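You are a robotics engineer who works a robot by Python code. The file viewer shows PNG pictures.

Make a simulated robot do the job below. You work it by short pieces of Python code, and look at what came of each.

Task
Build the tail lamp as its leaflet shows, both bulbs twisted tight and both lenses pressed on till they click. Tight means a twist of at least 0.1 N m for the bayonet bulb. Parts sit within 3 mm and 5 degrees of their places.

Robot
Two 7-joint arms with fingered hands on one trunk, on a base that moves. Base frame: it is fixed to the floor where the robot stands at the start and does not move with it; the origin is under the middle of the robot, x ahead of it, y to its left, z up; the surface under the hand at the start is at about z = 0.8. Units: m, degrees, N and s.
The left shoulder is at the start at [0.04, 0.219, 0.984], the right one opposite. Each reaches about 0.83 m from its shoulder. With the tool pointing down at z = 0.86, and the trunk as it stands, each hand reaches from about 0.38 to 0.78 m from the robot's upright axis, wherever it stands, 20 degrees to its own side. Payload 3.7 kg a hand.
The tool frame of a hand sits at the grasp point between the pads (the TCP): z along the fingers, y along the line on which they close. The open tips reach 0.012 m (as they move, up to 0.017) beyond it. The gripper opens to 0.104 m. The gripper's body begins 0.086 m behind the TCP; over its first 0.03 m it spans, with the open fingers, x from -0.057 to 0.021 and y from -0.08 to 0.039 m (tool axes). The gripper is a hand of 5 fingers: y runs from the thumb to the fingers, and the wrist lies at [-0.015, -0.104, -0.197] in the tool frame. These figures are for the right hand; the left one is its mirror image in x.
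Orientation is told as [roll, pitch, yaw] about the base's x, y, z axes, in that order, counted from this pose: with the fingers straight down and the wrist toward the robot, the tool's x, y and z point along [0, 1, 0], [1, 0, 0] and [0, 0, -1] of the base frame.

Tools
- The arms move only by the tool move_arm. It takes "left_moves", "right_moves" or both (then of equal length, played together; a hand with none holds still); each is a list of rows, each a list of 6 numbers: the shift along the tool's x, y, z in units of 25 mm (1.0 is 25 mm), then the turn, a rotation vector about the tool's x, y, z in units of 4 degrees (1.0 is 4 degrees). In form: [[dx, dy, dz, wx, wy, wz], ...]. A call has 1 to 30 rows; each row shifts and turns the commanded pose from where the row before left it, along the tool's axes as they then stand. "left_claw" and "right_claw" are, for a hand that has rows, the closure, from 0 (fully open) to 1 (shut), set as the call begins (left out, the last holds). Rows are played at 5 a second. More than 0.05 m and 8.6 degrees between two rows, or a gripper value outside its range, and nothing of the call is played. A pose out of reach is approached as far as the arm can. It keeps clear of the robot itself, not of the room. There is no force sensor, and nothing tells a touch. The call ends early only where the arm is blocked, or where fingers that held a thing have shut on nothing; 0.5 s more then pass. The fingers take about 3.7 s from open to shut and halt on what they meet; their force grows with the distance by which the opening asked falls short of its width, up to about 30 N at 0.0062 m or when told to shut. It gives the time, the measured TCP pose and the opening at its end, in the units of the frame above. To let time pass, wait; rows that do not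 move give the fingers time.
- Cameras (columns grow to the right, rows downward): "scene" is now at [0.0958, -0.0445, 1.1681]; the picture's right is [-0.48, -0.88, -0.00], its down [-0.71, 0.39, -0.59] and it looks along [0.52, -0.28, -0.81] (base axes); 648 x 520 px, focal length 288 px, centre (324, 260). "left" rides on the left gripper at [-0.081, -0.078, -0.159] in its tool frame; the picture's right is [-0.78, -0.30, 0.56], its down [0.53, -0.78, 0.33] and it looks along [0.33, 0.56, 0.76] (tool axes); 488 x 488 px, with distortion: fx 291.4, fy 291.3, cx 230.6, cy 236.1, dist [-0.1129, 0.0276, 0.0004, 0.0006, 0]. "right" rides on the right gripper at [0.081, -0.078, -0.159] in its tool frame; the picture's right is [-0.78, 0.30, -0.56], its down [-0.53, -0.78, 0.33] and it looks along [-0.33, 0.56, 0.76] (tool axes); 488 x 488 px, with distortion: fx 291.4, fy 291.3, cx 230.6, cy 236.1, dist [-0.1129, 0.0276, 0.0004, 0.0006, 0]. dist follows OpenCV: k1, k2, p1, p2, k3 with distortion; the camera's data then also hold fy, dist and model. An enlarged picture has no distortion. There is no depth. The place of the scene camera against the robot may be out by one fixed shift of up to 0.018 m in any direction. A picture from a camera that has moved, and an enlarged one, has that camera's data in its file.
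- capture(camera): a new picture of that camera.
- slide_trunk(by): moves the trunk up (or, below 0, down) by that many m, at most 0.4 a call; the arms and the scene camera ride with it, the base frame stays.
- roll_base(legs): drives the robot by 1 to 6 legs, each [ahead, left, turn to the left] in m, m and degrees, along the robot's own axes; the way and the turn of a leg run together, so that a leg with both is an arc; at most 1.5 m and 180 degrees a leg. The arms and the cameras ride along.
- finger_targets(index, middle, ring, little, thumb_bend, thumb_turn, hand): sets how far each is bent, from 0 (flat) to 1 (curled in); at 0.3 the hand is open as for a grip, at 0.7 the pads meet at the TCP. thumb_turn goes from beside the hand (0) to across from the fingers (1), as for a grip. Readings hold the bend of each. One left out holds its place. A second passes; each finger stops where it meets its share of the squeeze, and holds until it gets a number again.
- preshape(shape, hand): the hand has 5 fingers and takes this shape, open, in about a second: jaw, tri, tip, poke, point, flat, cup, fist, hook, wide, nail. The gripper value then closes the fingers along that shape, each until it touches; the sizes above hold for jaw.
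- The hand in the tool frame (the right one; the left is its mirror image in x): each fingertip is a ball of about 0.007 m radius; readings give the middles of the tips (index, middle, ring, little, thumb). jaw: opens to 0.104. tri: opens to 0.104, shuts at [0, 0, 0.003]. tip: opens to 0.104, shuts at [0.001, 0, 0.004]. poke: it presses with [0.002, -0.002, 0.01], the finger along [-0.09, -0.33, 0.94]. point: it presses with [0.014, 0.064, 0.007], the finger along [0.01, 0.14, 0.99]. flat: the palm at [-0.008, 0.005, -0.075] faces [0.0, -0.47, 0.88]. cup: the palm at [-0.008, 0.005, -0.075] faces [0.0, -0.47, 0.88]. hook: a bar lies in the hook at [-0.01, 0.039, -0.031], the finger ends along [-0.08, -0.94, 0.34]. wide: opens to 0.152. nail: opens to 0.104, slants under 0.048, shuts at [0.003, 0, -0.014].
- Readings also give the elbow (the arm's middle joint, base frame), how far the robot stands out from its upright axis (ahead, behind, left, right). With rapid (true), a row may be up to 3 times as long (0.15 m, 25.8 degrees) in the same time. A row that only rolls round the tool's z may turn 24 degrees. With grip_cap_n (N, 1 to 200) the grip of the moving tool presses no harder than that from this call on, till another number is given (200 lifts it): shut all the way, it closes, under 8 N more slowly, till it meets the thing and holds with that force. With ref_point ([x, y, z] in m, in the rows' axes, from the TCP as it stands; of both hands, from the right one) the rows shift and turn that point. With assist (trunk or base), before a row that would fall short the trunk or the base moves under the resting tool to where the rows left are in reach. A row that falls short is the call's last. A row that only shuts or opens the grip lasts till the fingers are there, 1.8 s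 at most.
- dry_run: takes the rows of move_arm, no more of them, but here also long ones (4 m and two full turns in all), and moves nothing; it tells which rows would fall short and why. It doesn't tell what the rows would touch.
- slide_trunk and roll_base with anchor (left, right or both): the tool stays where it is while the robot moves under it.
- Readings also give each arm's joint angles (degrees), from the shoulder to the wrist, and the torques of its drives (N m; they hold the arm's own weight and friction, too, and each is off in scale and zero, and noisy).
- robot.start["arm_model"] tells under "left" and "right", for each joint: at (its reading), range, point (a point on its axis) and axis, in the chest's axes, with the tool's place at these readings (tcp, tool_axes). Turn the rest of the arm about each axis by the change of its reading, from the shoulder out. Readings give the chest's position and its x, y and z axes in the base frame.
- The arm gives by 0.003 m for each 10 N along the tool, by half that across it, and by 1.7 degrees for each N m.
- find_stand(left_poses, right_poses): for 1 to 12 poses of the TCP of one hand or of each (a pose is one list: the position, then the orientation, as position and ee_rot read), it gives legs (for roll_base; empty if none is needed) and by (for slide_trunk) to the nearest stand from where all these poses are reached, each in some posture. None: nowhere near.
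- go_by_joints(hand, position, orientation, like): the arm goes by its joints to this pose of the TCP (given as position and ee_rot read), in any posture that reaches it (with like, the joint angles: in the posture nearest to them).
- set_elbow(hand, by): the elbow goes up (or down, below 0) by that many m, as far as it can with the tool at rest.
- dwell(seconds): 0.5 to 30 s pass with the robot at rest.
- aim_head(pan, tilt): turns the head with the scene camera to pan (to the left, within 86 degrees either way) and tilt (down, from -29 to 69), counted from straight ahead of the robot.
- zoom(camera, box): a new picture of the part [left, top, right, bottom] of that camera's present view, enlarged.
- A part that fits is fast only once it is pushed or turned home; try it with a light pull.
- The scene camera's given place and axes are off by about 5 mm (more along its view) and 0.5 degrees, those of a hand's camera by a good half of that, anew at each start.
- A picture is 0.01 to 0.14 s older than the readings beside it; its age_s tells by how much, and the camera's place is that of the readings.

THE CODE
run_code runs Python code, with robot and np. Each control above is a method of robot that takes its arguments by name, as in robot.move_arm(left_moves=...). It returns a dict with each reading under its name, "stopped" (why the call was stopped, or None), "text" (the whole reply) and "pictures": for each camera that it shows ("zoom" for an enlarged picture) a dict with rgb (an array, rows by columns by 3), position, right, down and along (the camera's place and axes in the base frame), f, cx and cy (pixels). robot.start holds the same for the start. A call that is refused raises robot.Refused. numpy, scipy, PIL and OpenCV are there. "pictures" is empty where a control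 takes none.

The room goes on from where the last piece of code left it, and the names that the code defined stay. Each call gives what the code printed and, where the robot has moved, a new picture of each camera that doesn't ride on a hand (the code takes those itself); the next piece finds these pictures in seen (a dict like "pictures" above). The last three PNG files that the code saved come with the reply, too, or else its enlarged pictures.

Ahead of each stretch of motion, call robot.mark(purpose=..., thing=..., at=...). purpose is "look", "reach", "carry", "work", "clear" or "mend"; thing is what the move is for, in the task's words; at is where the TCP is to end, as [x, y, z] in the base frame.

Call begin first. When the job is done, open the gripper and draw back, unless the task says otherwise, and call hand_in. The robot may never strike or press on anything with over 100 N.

Request:
begin()

```text
The code runs in /workdir/runs/start0.
time_s: 0.0
left_position: [0.4195, -0.0765, 1.1061]
left_ee_rot: [0.1, 0.0, 0.0]
left_finger_gap: 0.1038
left_shape: jaw
left_bend: [0.3, 0.3, 0.3, 0.3, 0.3, 0.97]
left_fingertips: [[-0.0053, 0.0581, 0.0024], [0.0107, 0.0594, 0.0045], [0.0275, 0.0602, 0.0004], [0.0422, 0.0564, -0.019], [-0.0006, -0.0582, 0.0023]]
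left_joint angles: [119.9, -2.0, -62.0, 76.1, 75.2, -115.2, 73.1]
left_joint torques: [12.16, 4.75, 4.81, -2.03, -0.48, 0.36, -0.08]
left_elbow: [0.3128, 0.1877, 1.1499]
right_position: [0.3229, -0.4955, 1.1206]
right_ee_rot: [0.1, 0.0, -0.1]
right_finger_gap: 0.1038
right_shape: jaw
right_bend: [0.3, 0.3, 0.3, 0.3, 0.3, 0.97]
right_fingertips: [[0.0058, 0.0583, 0.0035], [-0.0108, 0.0591, 0.0036], [-0.0276, 0.0587, -0.0004], [-0.0429, 0.0568, -0.0189], [-0.0001, -0.0587, 0.002]]
right_joint angles: [14.3, 108.1, 35.0, 85.4, 106.0, -102.0, 5.9]
right_joint torques: [4.1, 11.84, 3.59, -1.07, 0.09, 0.71, -0.21]
right_elbow: [0.0269, -0.518, 1.0942]
trunk travel left (down, up): [-0.221, 0.251]
robot x, y, heading: [-0.0012, 0.0003, 0.1]
stands out: [0.495, 0.43, 0.277, 0.584]
chest position: [0.0003, -0.0033, 0.9842]
chest axes: [[1.0, 0.0, -0.0003], [0.0, 1.0, 0.0026], [0.0003, -0.0026, 1.0]]
head pan, tilt: [-28.8, 53.7]
at 0 s; pictures: scene
```

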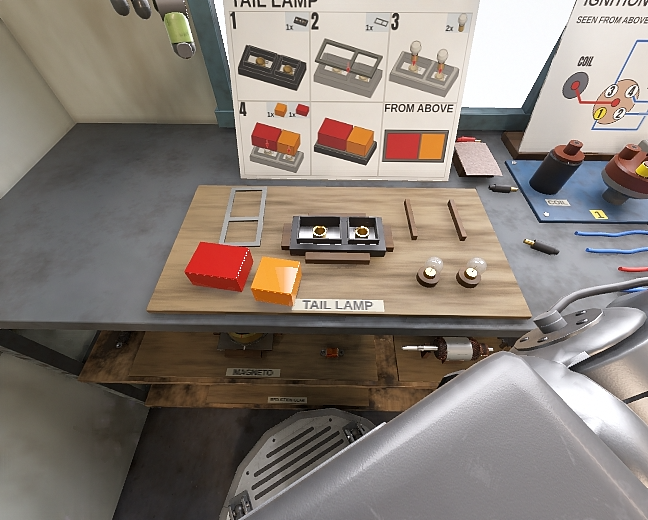

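```python
from PIL import Image
print(robot.start.keys())
s=robot.start['pictures']['scene']
print({k:v for k,v in s.items() if k!='rgb'})
def Z(cam,box,name):
    r=robot.zoom(camera=cam,box=box); p=r['pictures']['zoom']; Image.fromarray(p['rgb']).save(name); print({k:v for k,v in p.items() if k!='rgb'}, p['rgb'].shape); return p
z1=Z('scene',[220,0,480,190],'a.png')
z2=Z('scene',[170,170,350,320],'b.png')
z3=Z('scene',[340,170,520,320],'c.png')
print(robot.start['arm_model'])
```

```text
dict_keys(['stopped', 'text', 'time_s', 'left_position', 'left_ee_rot', 'left_finger_gap', 'left_shape', 'left_bend', 'left_fingertips', 'left_joint angles', 'left_joint torques', 'left_elbow', 'right_position', 'right_ee_rot', 'right_finger_gap', 'right_shape', 'right_bend', 'right_fingertips', 'right_joint angles', 'right_joint torques', 'right_elbow', 'trunk travel left (down, up)', 'robot x, y, heading', 'stands out', 'chest position', 'chest axes', 'head pan, tilt', 'pictures', 'arm_model'])
{'position': array([ 0.0958, -0.0445,  1.1681]), 'right': array([-0.4824, -0.8759, -0.0021]), 'down': array([-0.7063,  0.3904, -0.5905]), 'along': array([ 0.5181, -0.2834, -0.807 ]), 'f': 288.3, 'cx': 324.0, 'cy': 260.0, 'age_s': 0.022}
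{'position': array([ 0.0958, -0.0445,  1.1681]), 'right': array([-0.4824, -0.8759, -0.0021]), 'down': array([-0.7063,  0.3904, -0.5905]), 'along': array([ 0.5181, -0.2834, -0.807 ]), 'f': 718.4, 'cx': 259.2, 'cy': 648.0, 'age_s': 0.022} (520, 648, 3)
{'position': array([ 0.0958, -0.0445,  1.1681]), 'right': array([-0.4824, -0.8759, -0.0021]), 'down': array([-0.7063,  0.3904, -0.5905]), 'along': array([ 0.5181, -0.2834, -0.807 ]), 'f': 999.3, 'cx': 545.9, 'cy': 312.0, 'age_s': 0.022} (520, 648, 3)
{'position': array([ 0.0958, -0.0445,  1.1681]), 'right': array([-0.4824, -0.8759, -0.0021]), 'down': array([-0.7063,  0.3904, -0.5905]), 'along': array([ 0.5181, -0.2834, -0.807 ]), 'f': 999.3, 'cx': -43.5, 'cy': 312.0, 'age_s': 0.022} (520, 648, 3)
{'left': {'at': [119.95, -2.0, -61.99, 76.12, 75.17, -115.21, 73.1], 'range': [[-66.0, 170.0], [-23.0, 147.0], [-147.0, 147.0], [2.0, 144.0], [-164.0, 164.0], [-115.0, 115.0], [-172.0, 172.0]], 'point': [[0.0397, 0.1531, 0.0002], [0.0397, 0.2217, 0.0], [0.1221, 0.2185, 0.0475], [0.3092, 0.1934, 0.1663], [0.3229, 0.116, 0.2211], [0.3138, -0.0559, 0.3211], [0.3469, -0.0561, 0.2772]], 'axis': [[0.0, -1.0, 0.0026], [-0.4994, 0.0022, 0.8664], [-0.8658, 0.0336, -0.4992], [0.4267, -0.4714, -0.7718], [0.0458, 0.8636, -0.5021], [-0.7639, -0.2936, -0.5746], [-0.6019, 0.003, 0.7986]], 'slides': [False, False, False, False, False, False, False], 'tcp': [0.4183, -0.0717, 0.1239], 'tool_axes': [[-0.0006, 1.0, -0.0042], [1.0, 0.0006, 0.0001], [0.0001, -0.0042, -1.0]]}, 'right': {'at': [14.29, 108.13, 34.96, 85.44, 106.03, -102.02, 5.93], 'range': [[-66.0, 170.0], [-23.0, 147.0], [-147.0, 147.0], [2.0, 144.0], [-164.0, 164.0], [-115.0, 115.0], [-172.0, 172.0]], 'point': [[0.0397, -0.1481, 0.001], [0.0397, -0.2166, 0.0012], [0.0324, -0.307, 0.0301],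 [0.0285, -0.5142, 0.1122], [0.087, -0.5237, 0.1875], [0.2167, -0.503, 0.3371], [0.2498, -0.5032, 0.2932]], 'axis': [[0.0, -1.0, 0.0026], [-0.969, -0.0006, -0.2471], [-0.0769, -0.9496, 0.3039], [-0.7477, 0.2566, 0.6124], [0.6513, 0.1041, 0.7516], [0.0824, -0.9944, 0.0664], [0.6022, -0.0034, -0.7984]], 'slides': [False, False, False, False, False, False, False], 'tcp': [0.3212, -0.4888, 0.1399], 'tool_axes': [[0.0001, 1.0, -0.0042], [1.0, -0.0001, 0.0004], [0.0004, -0.0042, -1.0]]}}
at 0 s; pictures: a.png, b.png, c.png
```

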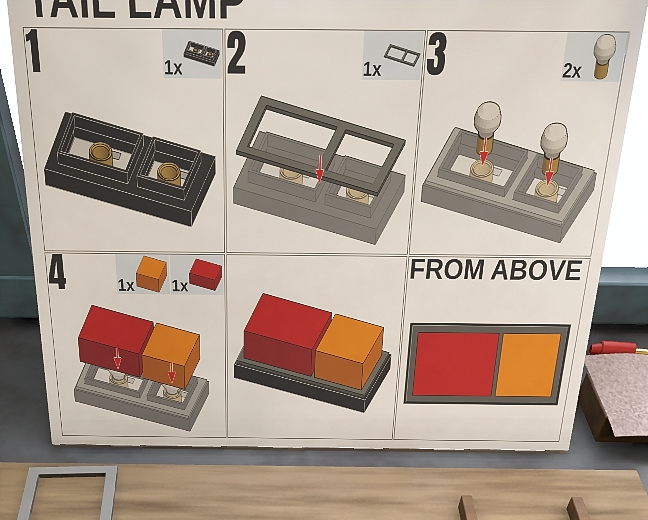

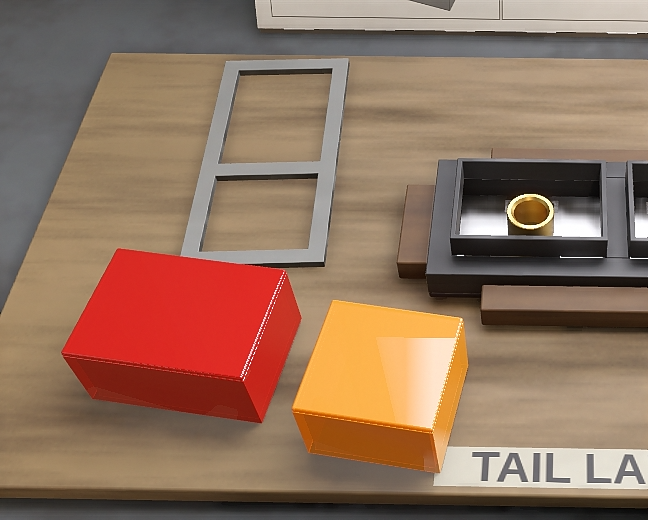

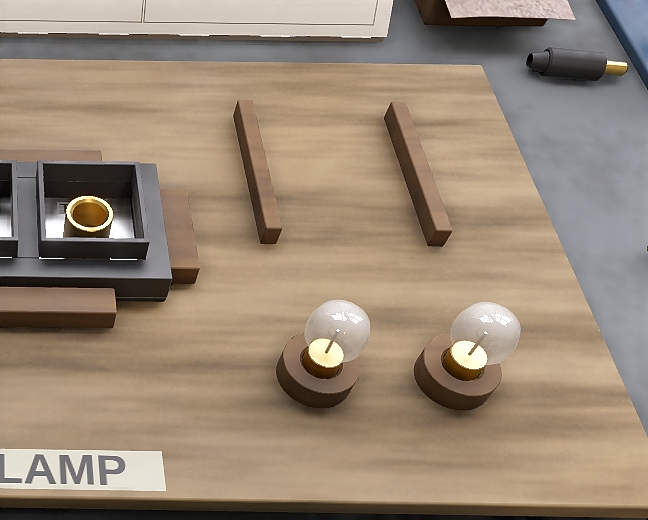

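```python
z4=Z('scene',[278,195,398,275],'a.png')
z5=Z('scene',[400,235,505,305],'b.png')
z6=Z('scene',[376,8,476,100],'c.png')
```

```text
{'position': array([ 0.0958, -0.0445,  1.1681]), 'right': array([-0.4824, -0.8759, -0.0021]), 'down': array([-0.7063,  0.3904, -0.5905]), 'along': array([ 0.5181, -0.2834, -0.807 ]), 'f': 1556.6, 'cx': 248.4, 'cy': 395.0, 'age_s': 0.022} (520, 648, 3)
{'position': array([ 0.0958, -0.0445,  1.1681]), 'right': array([-0.4824, -0.8759, -0.0021]), 'down': array([-0.7063,  0.3904, -0.5905]), 'along': array([ 0.5181, -0.2834, -0.807 ]), 'f': 1779.0, 'cx': -469.0, 'cy': 198.3, 'age_s': 0.022} (520, 648, 3)
{'position': array([ 0.0958, -0.0445,  1.1681]), 'right': array([-0.4824, -0.8759, -0.0021]), 'down': array([-0.7063,  0.3904, -0.5905]), 'along': array([ 0.5181, -0.2834, -0.807 ]), 'f': 1629.3, 'cx': -252.5, 'cy': 1424.3, 'age_s': 0.022} (520, 648, 3)
at 0 s; pictures: a.png, b.png, c.png
```

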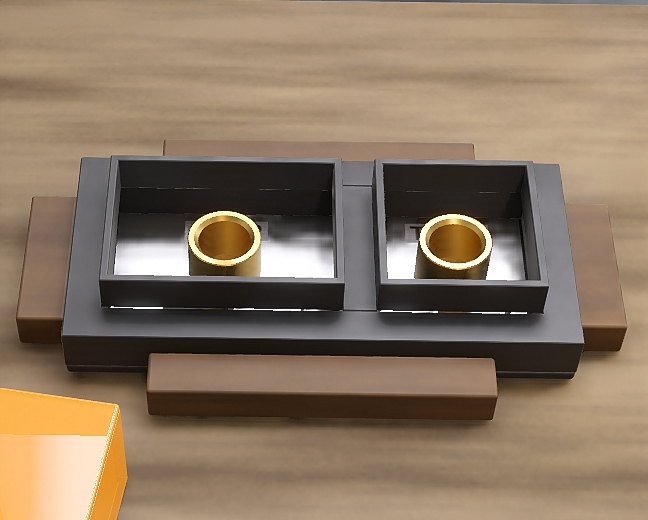

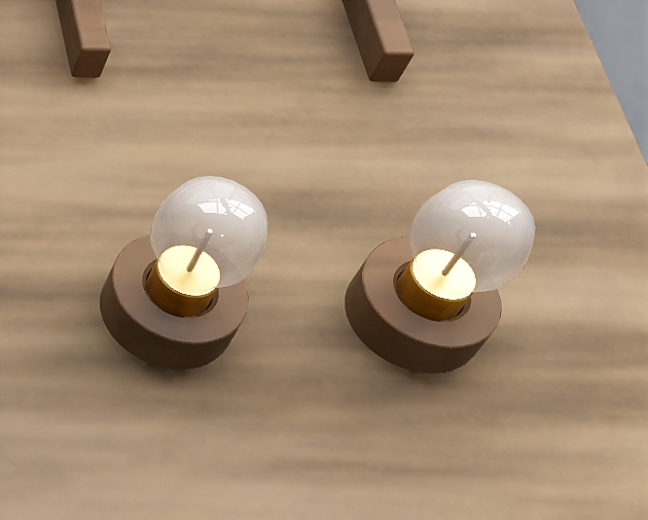

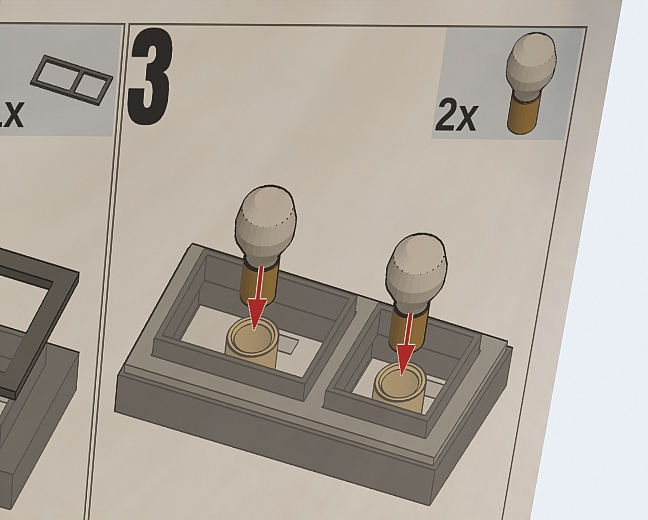

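```python
z7=Z('scene',[190,175,298,260],'a.png')
z8=Z('scene',[225,8,395,100],'b.png')
z9=Z('scene',[180,225,310,315],'c.png')
```

```text
{'position': array([ 0.0958, -0.0445,  1.1681]), 'right': array([-0.4824, -0.8759, -0.0021]), 'down': array([-0.7063,  0.3904, -0.5905]), 'along': array([ 0.5181, -0.2834, -0.807 ]), 'f': 1729.6, 'cx': 804.0, 'cy': 515.0, 'age_s': 0.022} (520, 648, 3)
{'position': array([ 0.0958, -0.0445,  1.1681]), 'right': array([-0.4824, -0.8759, -0.0021]), 'down': array([-0.7063,  0.3904, -0.5905]), 'along': array([ 0.5181, -0.2834, -0.807 ]), 'f': 1098.8, 'cx': 377.4, 'cy': 991.1, 'age_s': 0.022} (520, 648, 3)
{'position': array([ 0.0958, -0.0445,  1.1681]), 'right': array([-0.4824, -0.8759, -0.0021]), 'down': array([-0.7063,  0.3904, -0.5905]), 'along': array([ 0.5181, -0.2834, -0.807 ]), 'f': 1436.9, 'cx': 717.8, 'cy': 210.2, 'age_s': 0.022} (520, 648, 3)
at 0 s; pictures: a.png, b.png, c.png
```

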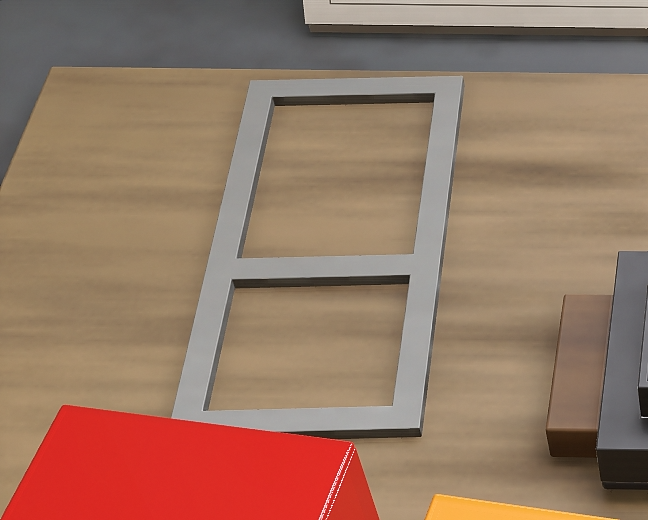

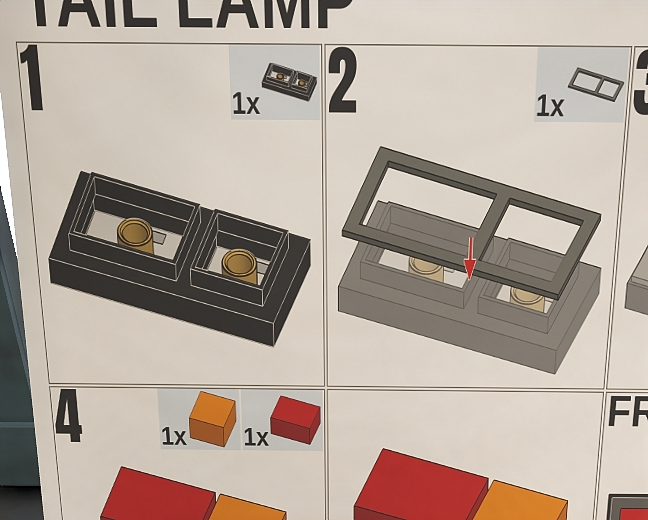

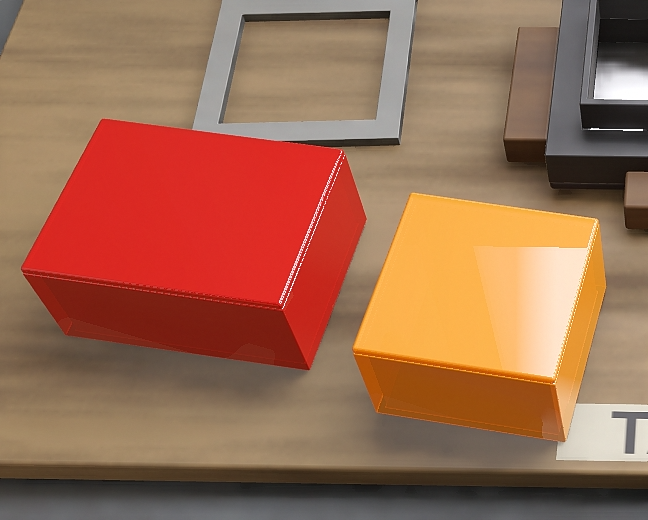

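```python
def C(cam,name):
    r=robot.capture(camera=cam); p=r['pictures'][cam]; Image.fromarray(p['rgb']).save(name); print({k:v for k,v in p.items() if k!='rgb'}, p['rgb'].shape); return p
l0=C('left','a.png'); r0=C('right','b.png')
```

```text
{'position': array([ 0.3396, -0.1576,  1.2637]), 'right': array([-0.2958, -0.776 , -0.5571]), 'down': array([-0.7779,  0.5341, -0.3309]), 'along': array([ 0.5543,  0.3356, -0.7617]), 'f': 291.4, 'cx': 230.6, 'cy': 236.1, 'fy': 291.3, 'dist': array([-0.1129,  0.0276,  0.0004,  0.0006,  0.    ]), 'model': 'radial', 'age_s': 0.046} (488, 488, 3)
{'position': array([ 0.2435, -0.4148,  1.28  ]), 'right': array([ 0.2959, -0.7769,  0.5556]), 'down': array([-0.7771, -0.5341, -0.3329]), 'along': array([ 0.5555, -0.3333, -0.7619]), 'f': 291.4, 'cx': 230.6, 'cy': 236.1, 'fy': 291.3, 'dist': array([-0.1129,  0.0276,  0.0004,  0.0006,  0.    ]), 'model': 'radial', 'age_s': 0.039} (488, 488, 3)
at 0 s; pictures: a.png, b.png
```

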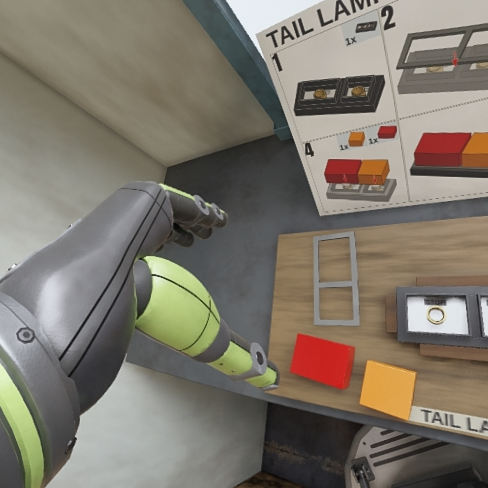

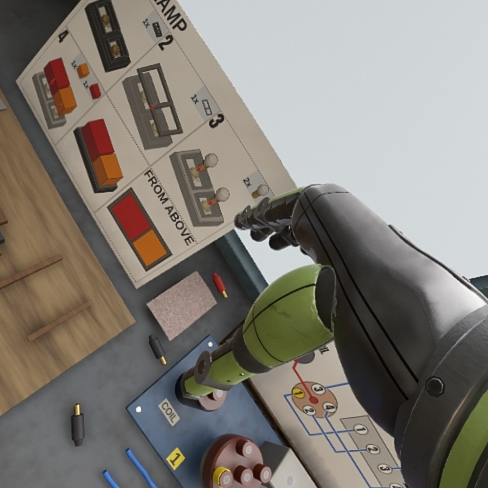

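```python
l1=Z('left',[270,220,400,350],'a.png')
l2=Z('left',[368,255,488,375],'b.png')
l3=Z('left',[280,310,430,440],'c.png')
```

```text
{'position': array([ 0.3396, -0.1576,  1.2637]), 'right': array([-0.2958, -0.776 , -0.5571]), 'down': array([-0.7779,  0.5341, -0.3309]), 'along': array([ 0.5543,  0.3356, -0.7617]), 'f': 1022.3, 'cx': -138.7, 'cy': 62.4, 'age_s': 0.046} (488, 488, 3)
{'position': array([ 0.3396, -0.1576,  1.2637]), 'right': array([-0.2958, -0.776 , -0.5571]), 'down': array([-0.7779,  0.5341, -0.3309]), 'along': array([ 0.5543,  0.3356, -0.7617]), 'f': 990.8, 'cx': -478.9, 'cy': -49.8, 'age_s': 0.046} (488, 488, 3)
{'position': array([ 0.3396, -0.1576,  1.2637]), 'right': array([-0.2958, -0.776 , -0.5571]), 'down': array([-0.7779,  0.5341, -0.3309]), 'along': array([ 0.5543,  0.3356, -0.7617]), 'f': 838.6, 'cx': -143.7, 'cy': -186.7, 'age_s': 0.046} (488, 488, 3)
at 0 s; pictures: a.png, b.png, c.png
```

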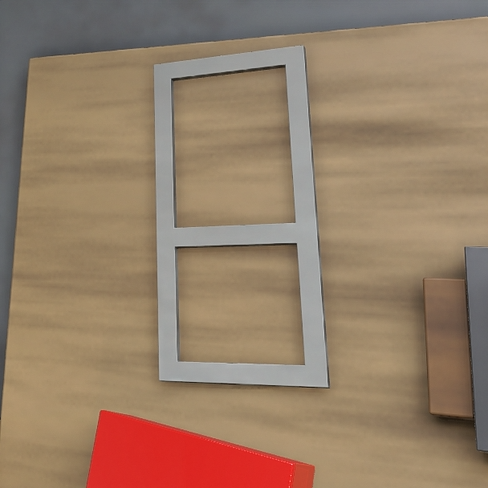

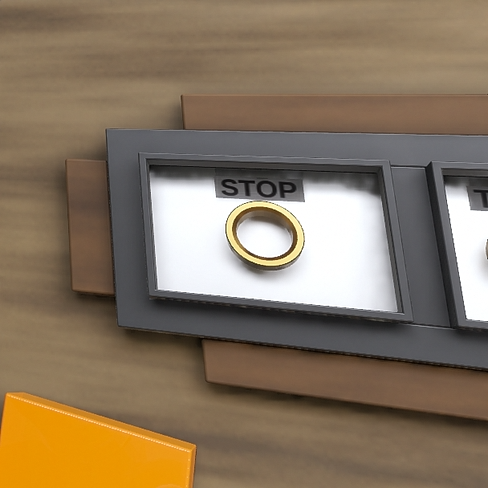

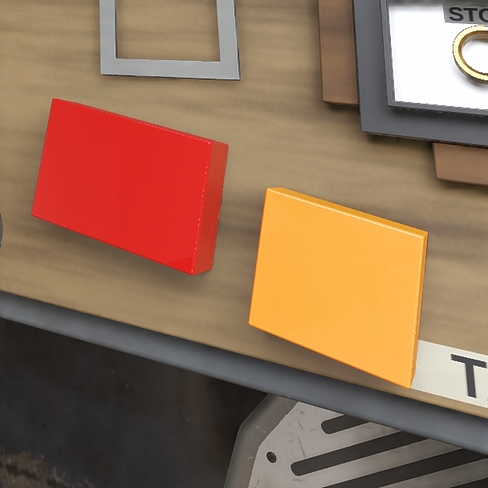

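```python
import cv2
np.set_printoptions(precision=4,suppress=True,linewidth=150)
def ray(p,uv):
    if 'dist' in p:
        K=np.array([[p['f'],0,p['cx']],[0,p['fy'],p['cy']],[0,0,1]])
        x,y=cv2.undistortPoints(np.array([[uv]],float),K,np.array(p['dist']))[0,0]
    else:
        x=(uv[0]-p['cx'])/p['f']; y=(uv[1]-p['cy'])/p['f']
    d=p['along']+x*p['right']+y*p['down']
    return np.array(p['position']),d/np.linalg.norm(d)
def tri(*obs):
    A=np.zeros((3,3));b=np.zeros(3);R=[]
    for p,uv in obs:
        o,d=ray(p,uv);M=np.eye(3)-np.outer(d,d);A+=M;b+=M@o;R.append((o,M))
    X=np.linalg.solve(A,b)
    return X,[round(1000*np.linalg.norm(M@(X-o)),1) for o,M in R]
def onz(p,uv,z):
    o,d=ray(p,uv);return o+d*(z-o[2])/d[2]
def proj(p,X):
    d=np.asarray(X)-p['position'];x=d@p['right']/(d@p['along']);y=d@p['down']/(d@p['along'])
    if 'dist' in p:
        k1,k2,p1,p2,k3=p['dist'];r2=x*x+y*y;g=1+k1*r2+k2*r2*r2
        x,y=x*g+2*p1*x*y+p2*(r2+2*x*x),y*g+p1*(r2+2*y*y)+2*p2*x*y
    return np.stack([p['cx']+p['f']*x,p['cy']+p['f']*y],-1)
pts={
'gFL':((z7,(250,80)),(l1,(154,64))),'gFR':((z7,(463,76)),(l1,(302,46))),'gNR':((z7,(421,429)),(l1,(328,387))),
'gb1':((z7,(273,97)),(l1,(171,78))),'gb2':((z7,(435,93)),(l1,(286,65))),'gb3':((z7,(414,254)),(l1,(296,222))),'gb4':((z7,(236,258)),(l1,(174,227))),
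'gs1':((z7,(232,279)),(l1,(175,246))),'gs2':((z7,(410,275)),(l1,(297,243))),'gs3':((z7,(393,406)),(l1,(305,365))),'gs4':((z7,(202,410)),(l1,(177,361))),
'hFL':((z4,(81,157)),(l2,(106,128))),'hNL':((z4,(62,336)),(l2,(118,326))),
'c1FL':((z4,(111,155)),(l2,(139,153))),'c1FR':((z4,(342,159)),(l2,(389,160))),'c1NR':((z4,(344,283)),(l2,(412,321))),'c1NL':((z4,(99,279)),(l2,(149,296))),
'c2FL':((z4,(375,159)),(l2,(432,162))),'c2NL':((z4,(379,284)),(l2,(458,327))),'s1':((z4,(224.5,238)),(l2,(264,233))),
'rFL':((z9,(102,119)),(l3,(53,98))),'rFR':((z9,(346,148)),(l3,(212,141))),'rNR':((z9,(282,308)),(l3,(195,275))),'rNL':((z9,(22,271)),(l3,(32,214))),
'aFL':((z9,(412,193)),(l3,(268,188))),'aFR':((z9,(599,219)),(l3,(424,236))),'aNR':((z9,(555,382)),(l3,(411,388))),'aNL':((z9,(353,351)),(l3,(249,323))),
'bFL':((z7,(52,67)),(l1,(30,58)))}
T={}
for k,o in pts.items():
    T[k],e=tri(*o);print(k,T[k],e)
r1=Z('right',[0,230,180,410],'a.png')
z10=Z('scene',[390,160,530,260],'b.png')
```

```text
gFL [ 0.5764 -0.1007  0.7968] [np.float64(1.0), np.float64(1.0)]
gFR [ 0.5451 -0.1622  0.7964] [np.float64(1.2), np.float64(1.2)]
gNR [ 0.4109 -0.0956  0.7976] [np.float64(0.8), np.float64(0.8)]
gb1 [ 0.5652 -0.1044  0.7965] [np.float64(1.2), np.float64(1.2)]
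gb2 [ 0.5411 -0.1514  0.7966] [np.float64(0.7), np.float64(0.7)]
gb3 [ 0.4758 -0.1188  0.7968] [np.float64(0.8), np.float64(0.8)]
gb4 [ 0.4994 -0.0714  0.7976] [np.float64(1.0), np.float64(1.0)]
gs1 [ 0.4913 -0.0677  0.7978] [np.float64(0.9), np.float64(0.9)]
gs2 [ 0.4675 -0.1145  0.7975] [np.float64(0.7), np.float64(0.7)]
gs3 [ 0.4221 -0.0919  0.7979] [np.float64(0.7), np.float64(0.7)]
gs4 [ 0.4456 -0.0448  0.7989] [np.float64(0.9), np.float64(0.9)]
hFL [ 0.434  -0.1684  0.8108] [np.float64(0.3), np.float64(0.3)]
hNL [ 0.3694 -0.1319  0.8123] [np.float64(0.4), np.float64(0.4)]
c1FL [ 0.4183 -0.1724  0.8235] [np.float64(0.3), np.float64(0.3)]
c1FR [ 0.3832 -0.235   0.8222] [np.float64(0.1), np.float64(0.1)]
c1NR [ 0.3387 -0.2091  0.8237] [np.float64(0.0), np.float64(0.0)]
c1NL [ 0.3735 -0.147   0.8249] [np.float64(0.2), np.float64(0.2)]
c2FL [ 0.3778 -0.2439  0.8227] [np.float64(0.2), np.float64(0.2)]
c2NL [ 0.3332 -0.2179  0.824 ] [np.float64(0.4), np.float64(0.4)]
s1 [ 0.3785 -0.1909  0.8141] [np.float64(0.2), np.float64(0.2)]
rFL [ 0.4345 -0.0141  0.8305] [np.float64(0.9), np.float64(0.9)]
rFR [ 0.3873 -0.0757  0.8306] [np.float64(0.8), np.float64(0.8)]
rNR [ 0.3419 -0.0407  0.8303] [np.float64(0.3), np.float64(0.3)]
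rNL [0.3897 0.0204 0.8304] [np.float64(1.0), np.float64(1.0)]
aFL [ 0.362  -0.0871  0.8301] [np.float64(0.4), np.float64(0.4)]
aFR [ 0.3269 -0.1314  0.83  ] [np.float64(0.2), np.float64(0.2)]
aNR [ 0.2839 -0.0974  0.8302] [np.float64(0.0), np.float64(0.0)]
aNL [ 0.3192 -0.053   0.8304] [np.float64(0.5), np.float64(0.5)]
bFL [ 0.6201 -0.0455  0.7929] [np.float64(1.3), np.float64(1.3)]
{'position': array([ 0.2435, -0.4148,  1.28  ]), 'right': array([ 0.2959, -0.7769,  0.5556]), 'down': array([-0.7771, -0.5341, -0.3329]), 'along': array([ 0.5555, -0.3333, -0.7619]), 'f': 694.8, 'cx': 608.9, 'cy': 22.5, 'age_s': 0.039} (488, 488, 3)
{'position': array([ 0.0958, -0.0445,  1.1681]), 'right': array([-0.4824, -0.8759, -0.0021]), 'down': array([-0.7063,  0.3904, -0.5905]), 'along': array([ 0.5181, -0.2834, -0.807 ]), 'f': 1334.2, 'cx': -305.5, 'cy': 491.4, 'age_s': 0.022} (520, 648, 3)
at 0 s; pictures: a.png, b.png
```

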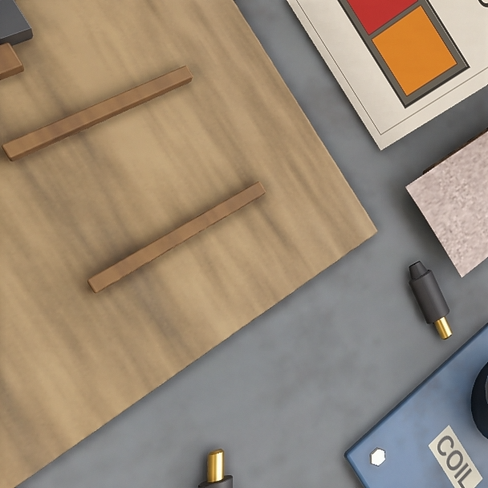

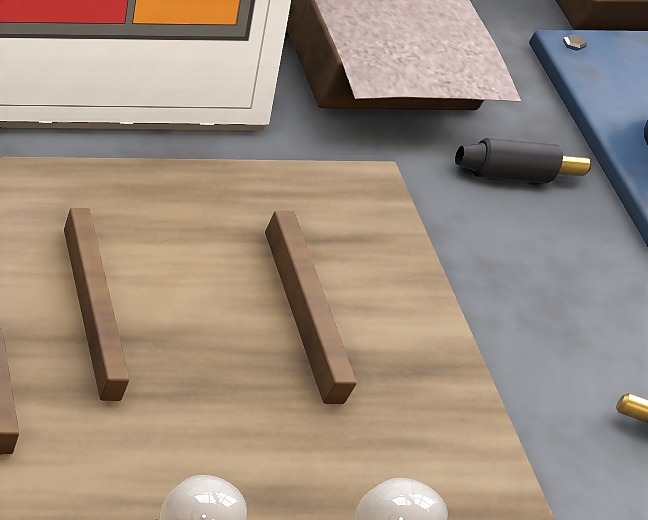

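```python
pts.update({'bFR':((z10,(396,162)),(r1,(378,231))),
'k1':((z10,(70,208)),(r1,(187,66))),'k2':((z10,(90,208)),(r1,(192,78))),'k3':((z10,(106,379)),(r1,(3,146))),'k4':((z10,(129,379)),(r1,(10,157))),
'k5':((z10,(274,211)),(r1,(259,181))),'k6':((z10,(294,211)),(r1,(266,192))),'k7':((z10,(335,383)),(r1,(88,280))),'k8':((z10,(357,383)),(r1,(96,291))),
'xleaf':((z10,(269,125)),(r1,(381,149))),'ybolt':((z10,(575,41)),(r1,(377.5,456)))})
for k,o in pts.items():
    if k not in T:
        T[k],e=tri(*o);print(k,T[k],e)
l4=Z('left',[330,0,488,215],'a.png')
r2=Z('right',[0,0,230,230],'b.png')
z11=Z('scene',[220,0,400,190],'c.png')
```

```text
bFR [ 0.3479 -0.5256  0.7888] [np.float64(0.8), np.float64(0.8)]
k1 [ 0.381  -0.3709  0.8046] [np.float64(1.4), np.float64(1.4)]
k2 [ 0.3761 -0.3771  0.8054] [np.float64(1.1), np.float64(1.1)]
k3 [ 0.301  -0.3245  0.8061] [np.float64(0.4), np.float64(0.4)]
k4 [ 0.297  -0.3308  0.8071] [np.float64(0.9), np.float64(0.9)]
k5 [ 0.3405 -0.4424  0.8032] [np.float64(0.8), np.float64(0.8)]
k6 [ 0.3366 -0.4493  0.8032] [np.float64(0.8), np.float64(0.8)]
k7 [ 0.2602 -0.3961  0.8048] [np.float64(0.0), np.float64(0.0)]
k8 [ 0.2566 -0.4026  0.8051] [np.float64(0.4), np.float64(0.4)]
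xleaf [ 0.3987 -0.5024  0.7827] [np.float64(1.8), np.float64(1.8)]
ybolt [ 0.2679 -0.5303  0.8899] [np.float64(39.6), np.float64(39.6)]
{'position': array([ 0.3396, -0.1576,  1.2637]), 'right': array([-0.2958, -0.776 , -0.5571]), 'down': array([-0.7779,  0.5341, -0.3309]), 'along': array([ 0.5543,  0.3356, -0.7617]), 'f': 579.9, 'cx': -93.6, 'cy': 530.5, 'age_s': 0.046} (488, 488, 3)
{'position': array([ 0.2435, -0.4148,  1.28  ]), 'right': array([ 0.2959, -0.7769,  0.5556]), 'down': array([-0.7771, -0.5341, -0.3329]), 'along': array([ 0.5555, -0.3333, -0.7619]), 'f': 546.4, 'cx': 488.4, 'cy': 499.2, 'age_s': 0.039} (488, 488, 3)
{'position': array([ 0.0958, -0.0445,  1.1681]), 'right': array([-0.4824, -0.8759, -0.0021]), 'down': array([-0.7063,  0.3904, -0.5905]), 'along': array([ 0.5181, -0.2834, -0.807 ]), 'f': 788.9, 'cx': 362.3, 'cy': 711.6, 'age_s': 0.022} (520, 648, 3)
at 0 s; pictures: a.png, b.png, c.png
```

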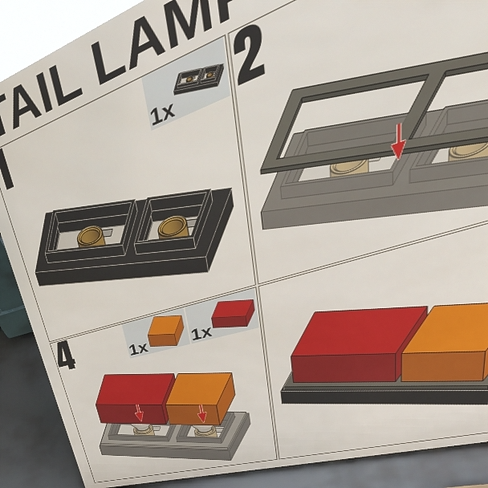

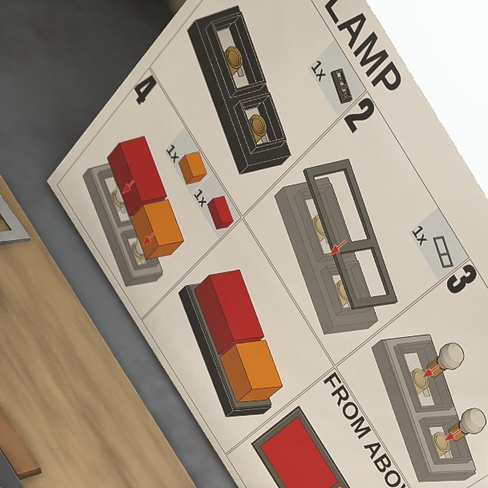

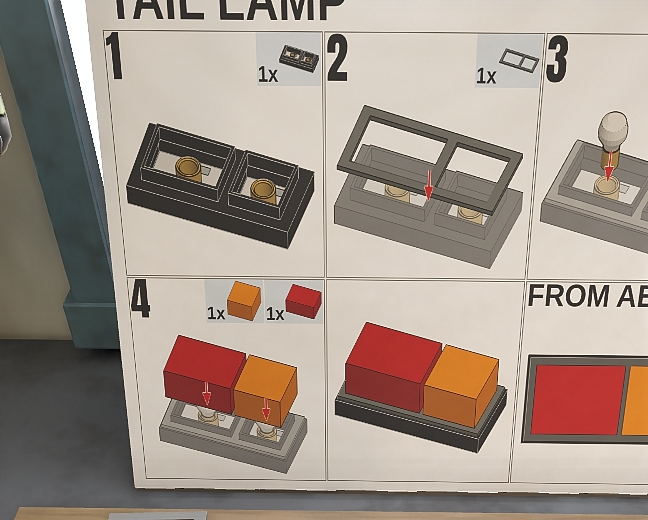

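```python
from scipy.optimize import least_squares
from scipy.spatial.transform import Rotation as Rot
pts.pop('ybolt')
for i,(a,b,c) in enumerate([((399,162),(331,254),(429,199)),((257,285),(243,218),(325,277)),((91,236),(233,58),(189,167)),((172,227),(259,126),(263,188)),((316,311),(240,270),(366,322)),((140,423),(121,192),(208,407)),((202,423),(142,245),(266,423)),((86,487),(47,181),(134,488))]):
    pts['L%d'%i]=((l4,a),(r2,b),(z11,c))
pts['gFR']=pts['gFR']+((r2,(31,238)),)
for p in [s,z1,z2,z3,z4,z5,z6,z7,z8,z9,z10,z11]: p['cam']='scene'
for p in [l0,l1,l2,l3,l4]: p['cam']='left'
for p in [r0,r1,r2]: p['cam']='right'
CAL={'scene':np.zeros(6),'left':np.zeros(6),'right':np.zeros(6)}
def cor(p,cal=None):
    c=(cal or CAL)[p['cam']]
    R=np.stack([p['right'],p['down'],p['along']],1)
    q=dict(p);q['position']=p['position']+R@c[:3]
    R2=R@Rot.from_rotvec(c[3:]).as_matrix()
    q['right'],q['down'],q['along']=R2.T
    return q
groups=[[k for k in pts if k[0]=='g'],[k for k in pts if k[0]=='c'],[k for k in pts if k[0] in 'ra'],[k for k in pts if k[0]=='k'],['bFL','bFR'],['hFL','hNL']]
keys=list(pts)
def res(x):
    cal={'scene':x[:6],'left':x[6:12],'right':x[12:18]}
    X=dict(zip(keys,x[18:].reshape(-1,3)))
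    r=[x[:3]/.010,x[3:6]/np.radians(.5),x[6:9]/.002,x[9:12]/np.radians(.25),x[12:15]/.002,x[15:18]/np.radians(.25)]
    cache={}
    for k in keys:
        for p,uv in pts[k]:
            if id(p) not in cache: cache[id(p)]=cor(p,cal)
            r.append((proj(cache[id(p)],X[k])-uv)/1.0)
    for g in groups:
        z=np.array([X[k][2] for k in g]); r.append((z-z.mean())/.0003)
    return np.concatenate(r)
x0=np.concatenate([np.zeros(18)]+[tri(*pts[k])[0] for k in keys])
sol=least_squares(res,x0,x_scale=.001)
x=sol.x;print(sol.cost,len(sol.fun))
sd=np.sqrt(np.diag(np.linalg.inv(sol.jac.T@sol.jac)))
for i,n in enumerate(CAL):
    CAL[n]=x[6*i:6*i+6];print(n,CAL[n][:3]*1000,np.degrees(CAL[n][3:]),sd[6*i:6*i+3]*1000)
T=dict(zip(keys,x[18:].reshape(-1,3)))
for i,k in enumerate(keys): print(k,T[k],sd[18+3*i:21+3*i]*1000)
```

```text
27.290921970466613 261
scene [ 0.8128  1.2818 -7.2813] [ 0.1521 -0.1096 -0.2645] [2.1892 3.889  1.9553]
left [-1.468  -0.5729 -2.2505] [ 0.0449 -0.0465 -0.0078] [1.8079 1.717  1.6366]
right [-1.3388  0.6122  2.597 ] [-0.2552  0.179  -0.1187] [1.817  1.8379 1.5476]
gFL [ 0.5783 -0.0991  0.7976] [3.958  2.8602 5.7323]
gFR [ 0.5467 -0.1615  0.7975] [3.6048 2.3543 5.7327]
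gNR [ 0.4116 -0.0945  0.7975] [2.3702 2.7546 5.7363]
gb1 [ 0.5668 -0.103   0.7975] [3.8311 2.8144 5.7325]
gb2 [ 0.5427 -0.1504  0.7976] [3.5675 2.4236 5.7319]
gb3 [ 0.4768 -0.1177  0.7975] [2.9149 2.6057 5.7343]
gb4 [ 0.5009 -0.0697  0.7976] [3.1606 3.0454 5.7341]
gs1 [ 0.4929 -0.0659  0.7976] [3.0841 3.0736 5.7342]
gs2 [ 0.4688 -0.1134  0.7976] [2.8422 2.6338 5.7344]
gs3 [ 0.423  -0.0907  0.7975] [2.4586 2.7956 5.7358]
gs4 [ 0.4472 -0.0428  0.7976] [2.6782 3.2611 5.7349]
hFL [ 0.4347 -0.1678  0.8119] [2.5471 2.1923 5.618 ]
hNL [ 0.3699 -0.1312  0.812 ] [2.088  2.4113 5.6199]
c1FL [ 0.4189 -0.172   0.8245] [2.4028 2.1343 5.4831]
c1FR [ 0.3832 -0.2348  0.8244] [2.1427 1.8456 5.4857]
c1NR [ 0.3388 -0.2092  0.8245] [1.9081 1.9061 5.489 ]
c1NL [ 0.3741 -0.1466  0.8246] [2.0923 2.2794 5.485 ]
c2FL [ 0.3778 -0.2439  0.8245] [2.1099 1.8267 5.486 ]
c2NL [ 0.3332 -0.2182  0.8246] [1.8875 1.8721 5.4895]
s1 [ 0.3789 -0.1907  0.8149] [2.1347 2.0224 5.6146]
rFL [ 0.436  -0.0116  0.8293] [2.6182 3.5489 5.4244]
rFR [ 0.3883 -0.0743  0.8294] [2.2195 2.9009 5.4256]
rNR [ 0.3421 -0.0387  0.8292] [2.0015 3.224  5.426 ]
rNL [0.3904 0.0232 0.8292] [2.3048 3.8894 5.4243]
aFL [ 0.3625 -0.0859  0.8293] [2.0601 2.7813 5.4266]
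aFR [ 0.327  -0.1309  0.8293] [1.8915 2.3871 5.4288]
aNR [ 0.2834 -0.0966  0.8292] [1.8614 2.6616 5.4297]
aNL [ 0.3192 -0.0514  0.8292] [1.9238 3.0911 5.4268]
bFL [ 0.6226 -0.0432  0.7932] [4.4996 3.4226 5.7717]
bFR [ 0.3464 -0.5263  0.7933] [2.1458 3.5276 5.7699]
k1 [ 0.3803 -0.3731  0.8064] [2.1836 2.1361 5.497 ]
k2 [ 0.3758 -0.3796  0.8066] [2.1605 2.1741 5.4968]
k3 [ 0.3007 -0.3272  0.8065] [1.8827 1.8911 5.4882]
k4 [ 0.2967 -0.3339  0.8067] [1.881  1.9141 5.4876]
k5 [ 0.3394 -0.444   0.8065] [2.0288 2.6466 5.4993]
k6 [ 0.3354 -0.451   0.8065] [2.0203 2.7059 5.4996]
k7 [ 0.2595 -0.3987  0.8065] [1.9317 2.2684 5.4883]
k8 [ 0.2558 -0.4054  0.8066] [1.9429 2.3164 5.4884]
xleaf [ 0.397  -0.5036  0.7867] [2.4524 3.3304 5.8991]
L0 [ 0.5856 -0.362   0.9515] [3.8341 2.1245 3.9934]
L1 [ 0.6012 -0.291   0.9109] [4.0628 1.9465 4.4606]
L2 [ 0.672  -0.2284  0.9667] [4.8109 2.0639 3.8822]
L3 [ 0.6441 -0.2681  0.9559] [4.4813 1.9597 3.9722]
L4 [ 0.575  -0.3096  0.8874] [3.8133 1.9697 4.7243]
L5 [ 0.6076 -0.193   0.8384] [4.2971 2.2327 5.3711]
L6 [ 0.5831 -0.2281  0.8281] [4.0208 2.073  5.4657]
L7 [ 0.6142 -0.127   0.7855] [4.5259 2.7169 6.0966]
at 0 s; pictures: none, as the robot has not moved
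```

```python
d=lambda a,b:(round(1000*np.linalg.norm(T[a]-T[b]),1),round(np.degrees(np.arctan2(*(T[b]-T[a])[1::-1])),2))
for a,b in [('gFL','gFR'),('gNR','gFR'),('gb1','gb2'),('gb3','gb2'),('gb4','gb1'),('gs2','gb3'),('gs3','gs2'),('gs4','gs3'),('gs4','gb1'),('gs3','gb2'),('hNL','hFL'),('c1FR','c1FL'),('c1NL','c1FL'),('c2FL','c1FR'),('rNL','rFL'),('rNR','rFR'),('rFR','rFL'),('rNR','rNL'),('aNL','aFL'),('aNR','aFR'),('aFR','aFL'),('aNR','aNL'),('bFR','bFL')]: print(a,b,d(a,b))
q=cor(z4)
for k,uv,z in [('c2FR',(534,162),.8245),('c2NR',(549,286),.8245),('s2',(455.5,241),.8149),('hFR',(560,164),.812),('hNR',(584,343),.812)]:
    T[k]=onz(q,uv,z);print(k,T[k])
print(d('c2FR','c2FL'),d('c2FR','c1FL'),d('c2NR','c1NL'),d('hFR','hFL'))
def circ(P):
    P=np.array(P)[:,:2];A=np.c_[2*P,np.ones(len(P))];c=np.linalg.lstsq(A,(P**2).sum(1),rcond=None)[0];return c[:2],np.sqrt(c[2]+c[:2]@c[:2])
q=cor(z5)
for e,cap,gl in [([(101,318),(110,340),(135,361),(175,370),(210,363),(228,348)],(190,271),(210,232)),([(346,315),(360,344),(390,365),(430,373),(465,366),(484,348)],(443.5,274),(473,235))]:
    c,r=circ([onz(q,u,.7933) for u in e]);print(c,r)
    for uv in (cap,gl):
        o,dd=ray(q,uv);t=(c-o[:2])@dd[:2]/(dd[:2]@dd[:2]);print(o+t*dd,t)
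for kw in [dict(left_poses=[[.495,-.097,.805,0,0,-116.4],[.362,-.22,.825,0,0,-29.7],[.362,-.22,.88,0,0,-29.7]]),
  dict(left_poses=[[.39,-.025,.815,0,0,-37.4],[.323,-.091,.815,0,0,-38],[.379,-.19,.84,0,0,-29.7],[.343,-.253,.84,0,0,-29.7]]),
  dict(right_poses=[[.2,-.31,.84,0,0,30],[.17,-.36,.84,0,0,30],[.379,-.19,.84,0,0,30],[.343,-.253,.84,0,0,30],[.379,-.19,.84,0,0,-30],[.343,-.253,.84,0,0,-30]]),
  dict(right_poses=[[.2,-.31,.84,0,0,90],[.17,-.36,.84,0,0,90],[.379,-.19,.84,0,0,90],[.343,-.253,.84,0,0,90],[.379,-.19,.84,0,0,10],[.343,-.253,.84,0,0,10]]),
  dict(left_poses=[[.2,-.31,.84,0,0,-90],[.17,-.36,.84,0,0,-90],[.379,-.19,.84,0,0,-20],[.343,-.253,.84,0,0,-20],[.379,-.19,.84,0,0,-110],[.343,-.253,.84,0,0,-110]])]:
    print(robot.find_stand(**kw)['text'])
```

```text
gFL gFR (np.float64(70.0), np.float64(-116.91))
gNR gFR (np.float64(150.8), np.float64(-26.36))
gb1 gb2 (np.float64(53.2), np.float64(-116.9))
gb3 gb2 (np.float64(73.6), np.float64(-26.43))
gb4 gb1 (np.float64(73.8), np.float64(-26.82))
gs2 gb3 (np.float64(9.1), np.float64(-28.06))
gs3 gs2 (np.float64(51.1), np.float64(-26.34))
gs4 gs3 (np.float64(53.6), np.float64(-116.81))
gs4 gb1 (np.float64(133.8), np.float64(-26.7))
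gs3 gb2 (np.float64(133.7), np.float64(-26.51))
hNL hFL (np.float64(74.4), np.float64(-29.41))
c1FR c1FL (np.float64(72.2), np.float64(60.42))
c1NL c1FL (np.float64(51.4), np.float64(-29.55))
c2FL c1FR (np.float64(10.6), np.float64(59.57))
rNL rFL (np.float64(57.4), np.float64(-37.39))
rNR rFR (np.float64(58.3), np.float64(-37.58))
rFR rFL (np.float64(78.7), np.float64(52.77))
rNR rNL (np.float64(78.5), np.float64(52.09))
aNL aFL (np.float64(55.4), np.float64(-38.56))
aNR aFR (np.float64(55.5), np.float64(-38.19))
aFR aFL (np.float64(57.3), np.float64(51.7))
aNR aNL (np.float64(57.6), np.float64(51.61))
bFR bFL (np.float64(556.5), np.float64(60.25))
c2FR [ 0.3529 -0.2866  0.8245]
c2NR [ 0.3089 -0.2614  0.8245]
s2 [ 0.3437 -0.2526  0.8149]
hFR [ 0.3576 -0.3023  0.812 ]
hNR [ 0.2936 -0.2656  0.812 ]
(np.float64(49.5), np.float64(59.74)) (np.float64(132.3), np.float64(60.1)) (np.float64(132.0), np.float64(60.39)) (np.float64(155.0), np.float64(60.17))
[ 0.2276 -0.2991] 0.016598126823255566
[ 0.2272 -0.2994  0.8135] 0.4624973145835836
[ 0.2273 -0.2993  0.8299] 0.4499049069934043
[ 0.1974 -0.3542] 0.01732787971954658
[ 0.1974 -0.3541  0.8121] 0.48871293618499095
[ 0.1973 -0.3542  0.8287] 0.47653728423513
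legs: [[-0.075, -0.075, 0.0], [0.0, 0.0, -30.0]]
by: 0.0
legs: []
by: 0.0
legs: []
by: -0.1
legs: []
by: -0.1
legs: [[-0.075, -0.075, 0.0], [0.0, 0.0, -15.0]]
by: 0.0
at 0 s; pictures: scene
```

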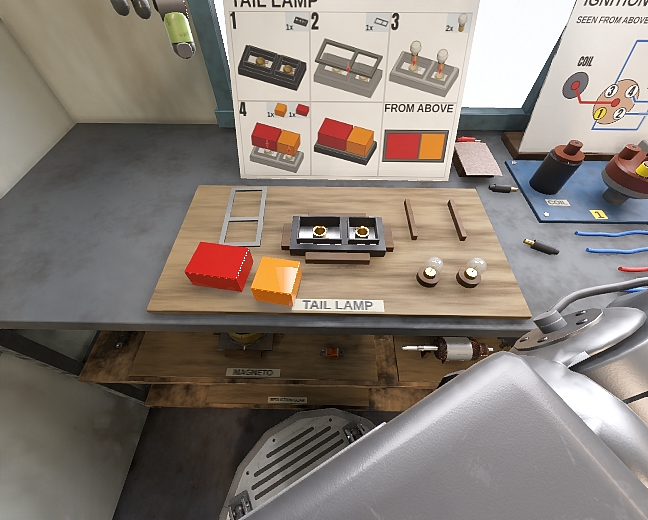

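```python
R0=np.array([[0,1,0],[1,0,0],[0,0,-1.]]).T
def Rof(rpy): return Rot.from_euler('xyz',rpy,degrees=True).as_matrix()@R0
def rpyof(R): return Rot.from_matrix(R@R0.T).as_euler('xyz',degrees=True)
AM=robot.start['arm_model']
def fk(h,q,full=False):
    m=AM[h];R=np.eye(3);t=np.zeros(3);P=[];A=[]
    for i in range(7):
        a=np.array(m['axis'][i]);p=np.array(m['point'][i])
        P.append(R@p+t);A.append(R@a)
        Ri=Rot.from_rotvec(a/np.linalg.norm(a)*np.radians(q[i]-m['at'][i])).as_matrix()
        t=R@(p-Ri@p)+t;R=R@Ri
    out=(R@np.array(m['tcp'])+t,R@np.array(m['tool_axes']).T)
    return out+(np.array(P),np.array(A)) if full else out
def ik(h,pos,rpy,stand=(0,0,0,0),n=8,seed=0):
    Rb=Rot.from_euler('z',stand[2],degrees=True).as_matrix()
    p=Rb.T@(np.array(pos)-np.array([stand[0],stand[1],.9842+stand[3]]));R=Rb.T@Rof(rpy)
    rg=np.array(AM[h]['range']);mid=rg.mean(1);half=(rg[:,1]-rg[:,0])/2
    rng=np.random.default_rng(seed);out=[]
    def f(q):
        a,b=fk(h,q);return np.r_[(a-p)*100,Rot.from_matrix(b@R.T).as_rotvec()*30,.1*((q-mid)/half)**4]
    for i in range(n):
        q0=np.clip(AM[h]['at'],rg[:,0]+1,rg[:,1]-1) if i==0 else mid+half*rng.uniform(-.7,.7,7)
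        s_=least_squares(f,q0,bounds=rg.T,max_nfev=60)
        if np.linalg.norm(s_.fun[:6])<.1 and not any(np.abs(s_.x-o).max()<15 for o in out): out.append(s_.x)
    return out
import time
t0=time.time()
for st in [(0,0,0,0),(-.05,0,-30,0)]:
  print(st)
  for h,pos,yw in [('left',[.495,-.097,.805],-116.4),('left',[.364,-.217,.825],-29.7),('left',[.39,-.025,.815],-37),('left',[.323,-.091,.815],-38),('left',[.343,-.253,.84],-30),('right',[.227,-.3,.835],30),('right',[.197,-.354,.835],30),('right',[.379,-.19,.835],40),('right',[.379,-.19,.835],-30)]:
    print(h,pos,yw,[np.round(o).astype(int).tolist() for o in ik(h,pos,[0,0,yw],st,n=5)])
print(time.time()-t0)
print(onz(cor(s),(75,123),.78),onz(cor(s),(0,180),.78),onz(cor(s),(0,322),.78),onz(cor(s),(480,330),.78))
```

```text
(0, 0, 0, 0)
left [0.495, -0.097, 0.805] -116.4 [[86, 0, -77, 52, 112, -82, -66], [93, 1, -92, 52, -53, 76, 111]]
left [0.364, -0.217, 0.825] -29.7 [[102, -12, -93, 94, 65, -76, 82]]
left [0.39, -0.025, 0.815] -37 [[88, 26, -82, 123, 60, -79, 62], [109, 25, -104, 123, 66, -60, 72]]
left [0.323, -0.091, 0.815] -38 [[104, 10, -95, 125, 63, -73, 84]]
left [0.343, -0.253, 0.84] -30 [[106, -19, -92, 88, 68, -77, 82]]
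right [0.227, -0.3, 0.835] 30 []
right [0.197, -0.354, 0.835] 30 []
right [0.379, -0.19, 0.835] 40 [[-29, 119, 31, 134, 92, -36, 25], [-16, 147, 5, 134, -44, 7, 171]]
right [0.379, -0.19, 0.835] -30 [[-46, 138, 54, 139, 76, -83, 122], [122, 46, -113, 139, 73, -93, 119]]
(-0.05, 0, -30, 0)
left [0.495, -0.097, 0.805] -116.4 [[81, 45, -71, 80, 111, -78, -54], [95, 46, -95, 80, -55, 69, 121], [120, -18, 139, 80, 79, 87, 47], [120, -18, 139, 80, -100, -87, -133], [-61, 142, 44, 80, -22, 55, 102]]
left [0.364, -0.217, 0.825] -29.7 [[95, 23, -88, 112, 59, -91, 89]]
left [0.39, -0.025, 0.815] -37 [[95, 65, -89, 139, 62, -78, 70], [-39, 127, 38, 139, 64, -54, 83]]
left [0.323, -0.091, 0.815] -38 [[107, 44, -100, 141, 62, -82, 92], [-53, 142, 58, 141, 64, -66, 101]]
left [0.343, -0.253, 0.84] -30 [[100, 15, -91, 106, 63, -90, 91]]
right [0.227, -0.3, 0.835] 30 [[-44, 130, 44, 126, 109, -32, 1], [144, 43, -147, 126, -59, 23, 172], [87, 59, -76, 126, -90, 63, -172], [-30, 144, 25, 126, -38, 16, 155]]
right [0.197, -0.354, 0.835] 30 [[-37, 120, 36, 124, 118, -37, -16], [117, 69, -111, 124, -75, 51, 172], [-26, 134, 18, 124, -36, 24, 143]]
right [0.379, -0.19, 0.835] 40 [[130, 10, -136, 96, -23, 23, 147]]
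right [0.379, -0.19, 0.835] -30 [[109, 10, -101, 103, 69, -80, 96]]
3.31168532371521
[1.0455 0.1773 0.78  ] [0.8615 0.3243 0.78  ] [0.4731 0.2895 0.78  ] [ 0.1282 -0.3177  0.78  ]
at 0 s; pictures: none, as the robot has not moved
```

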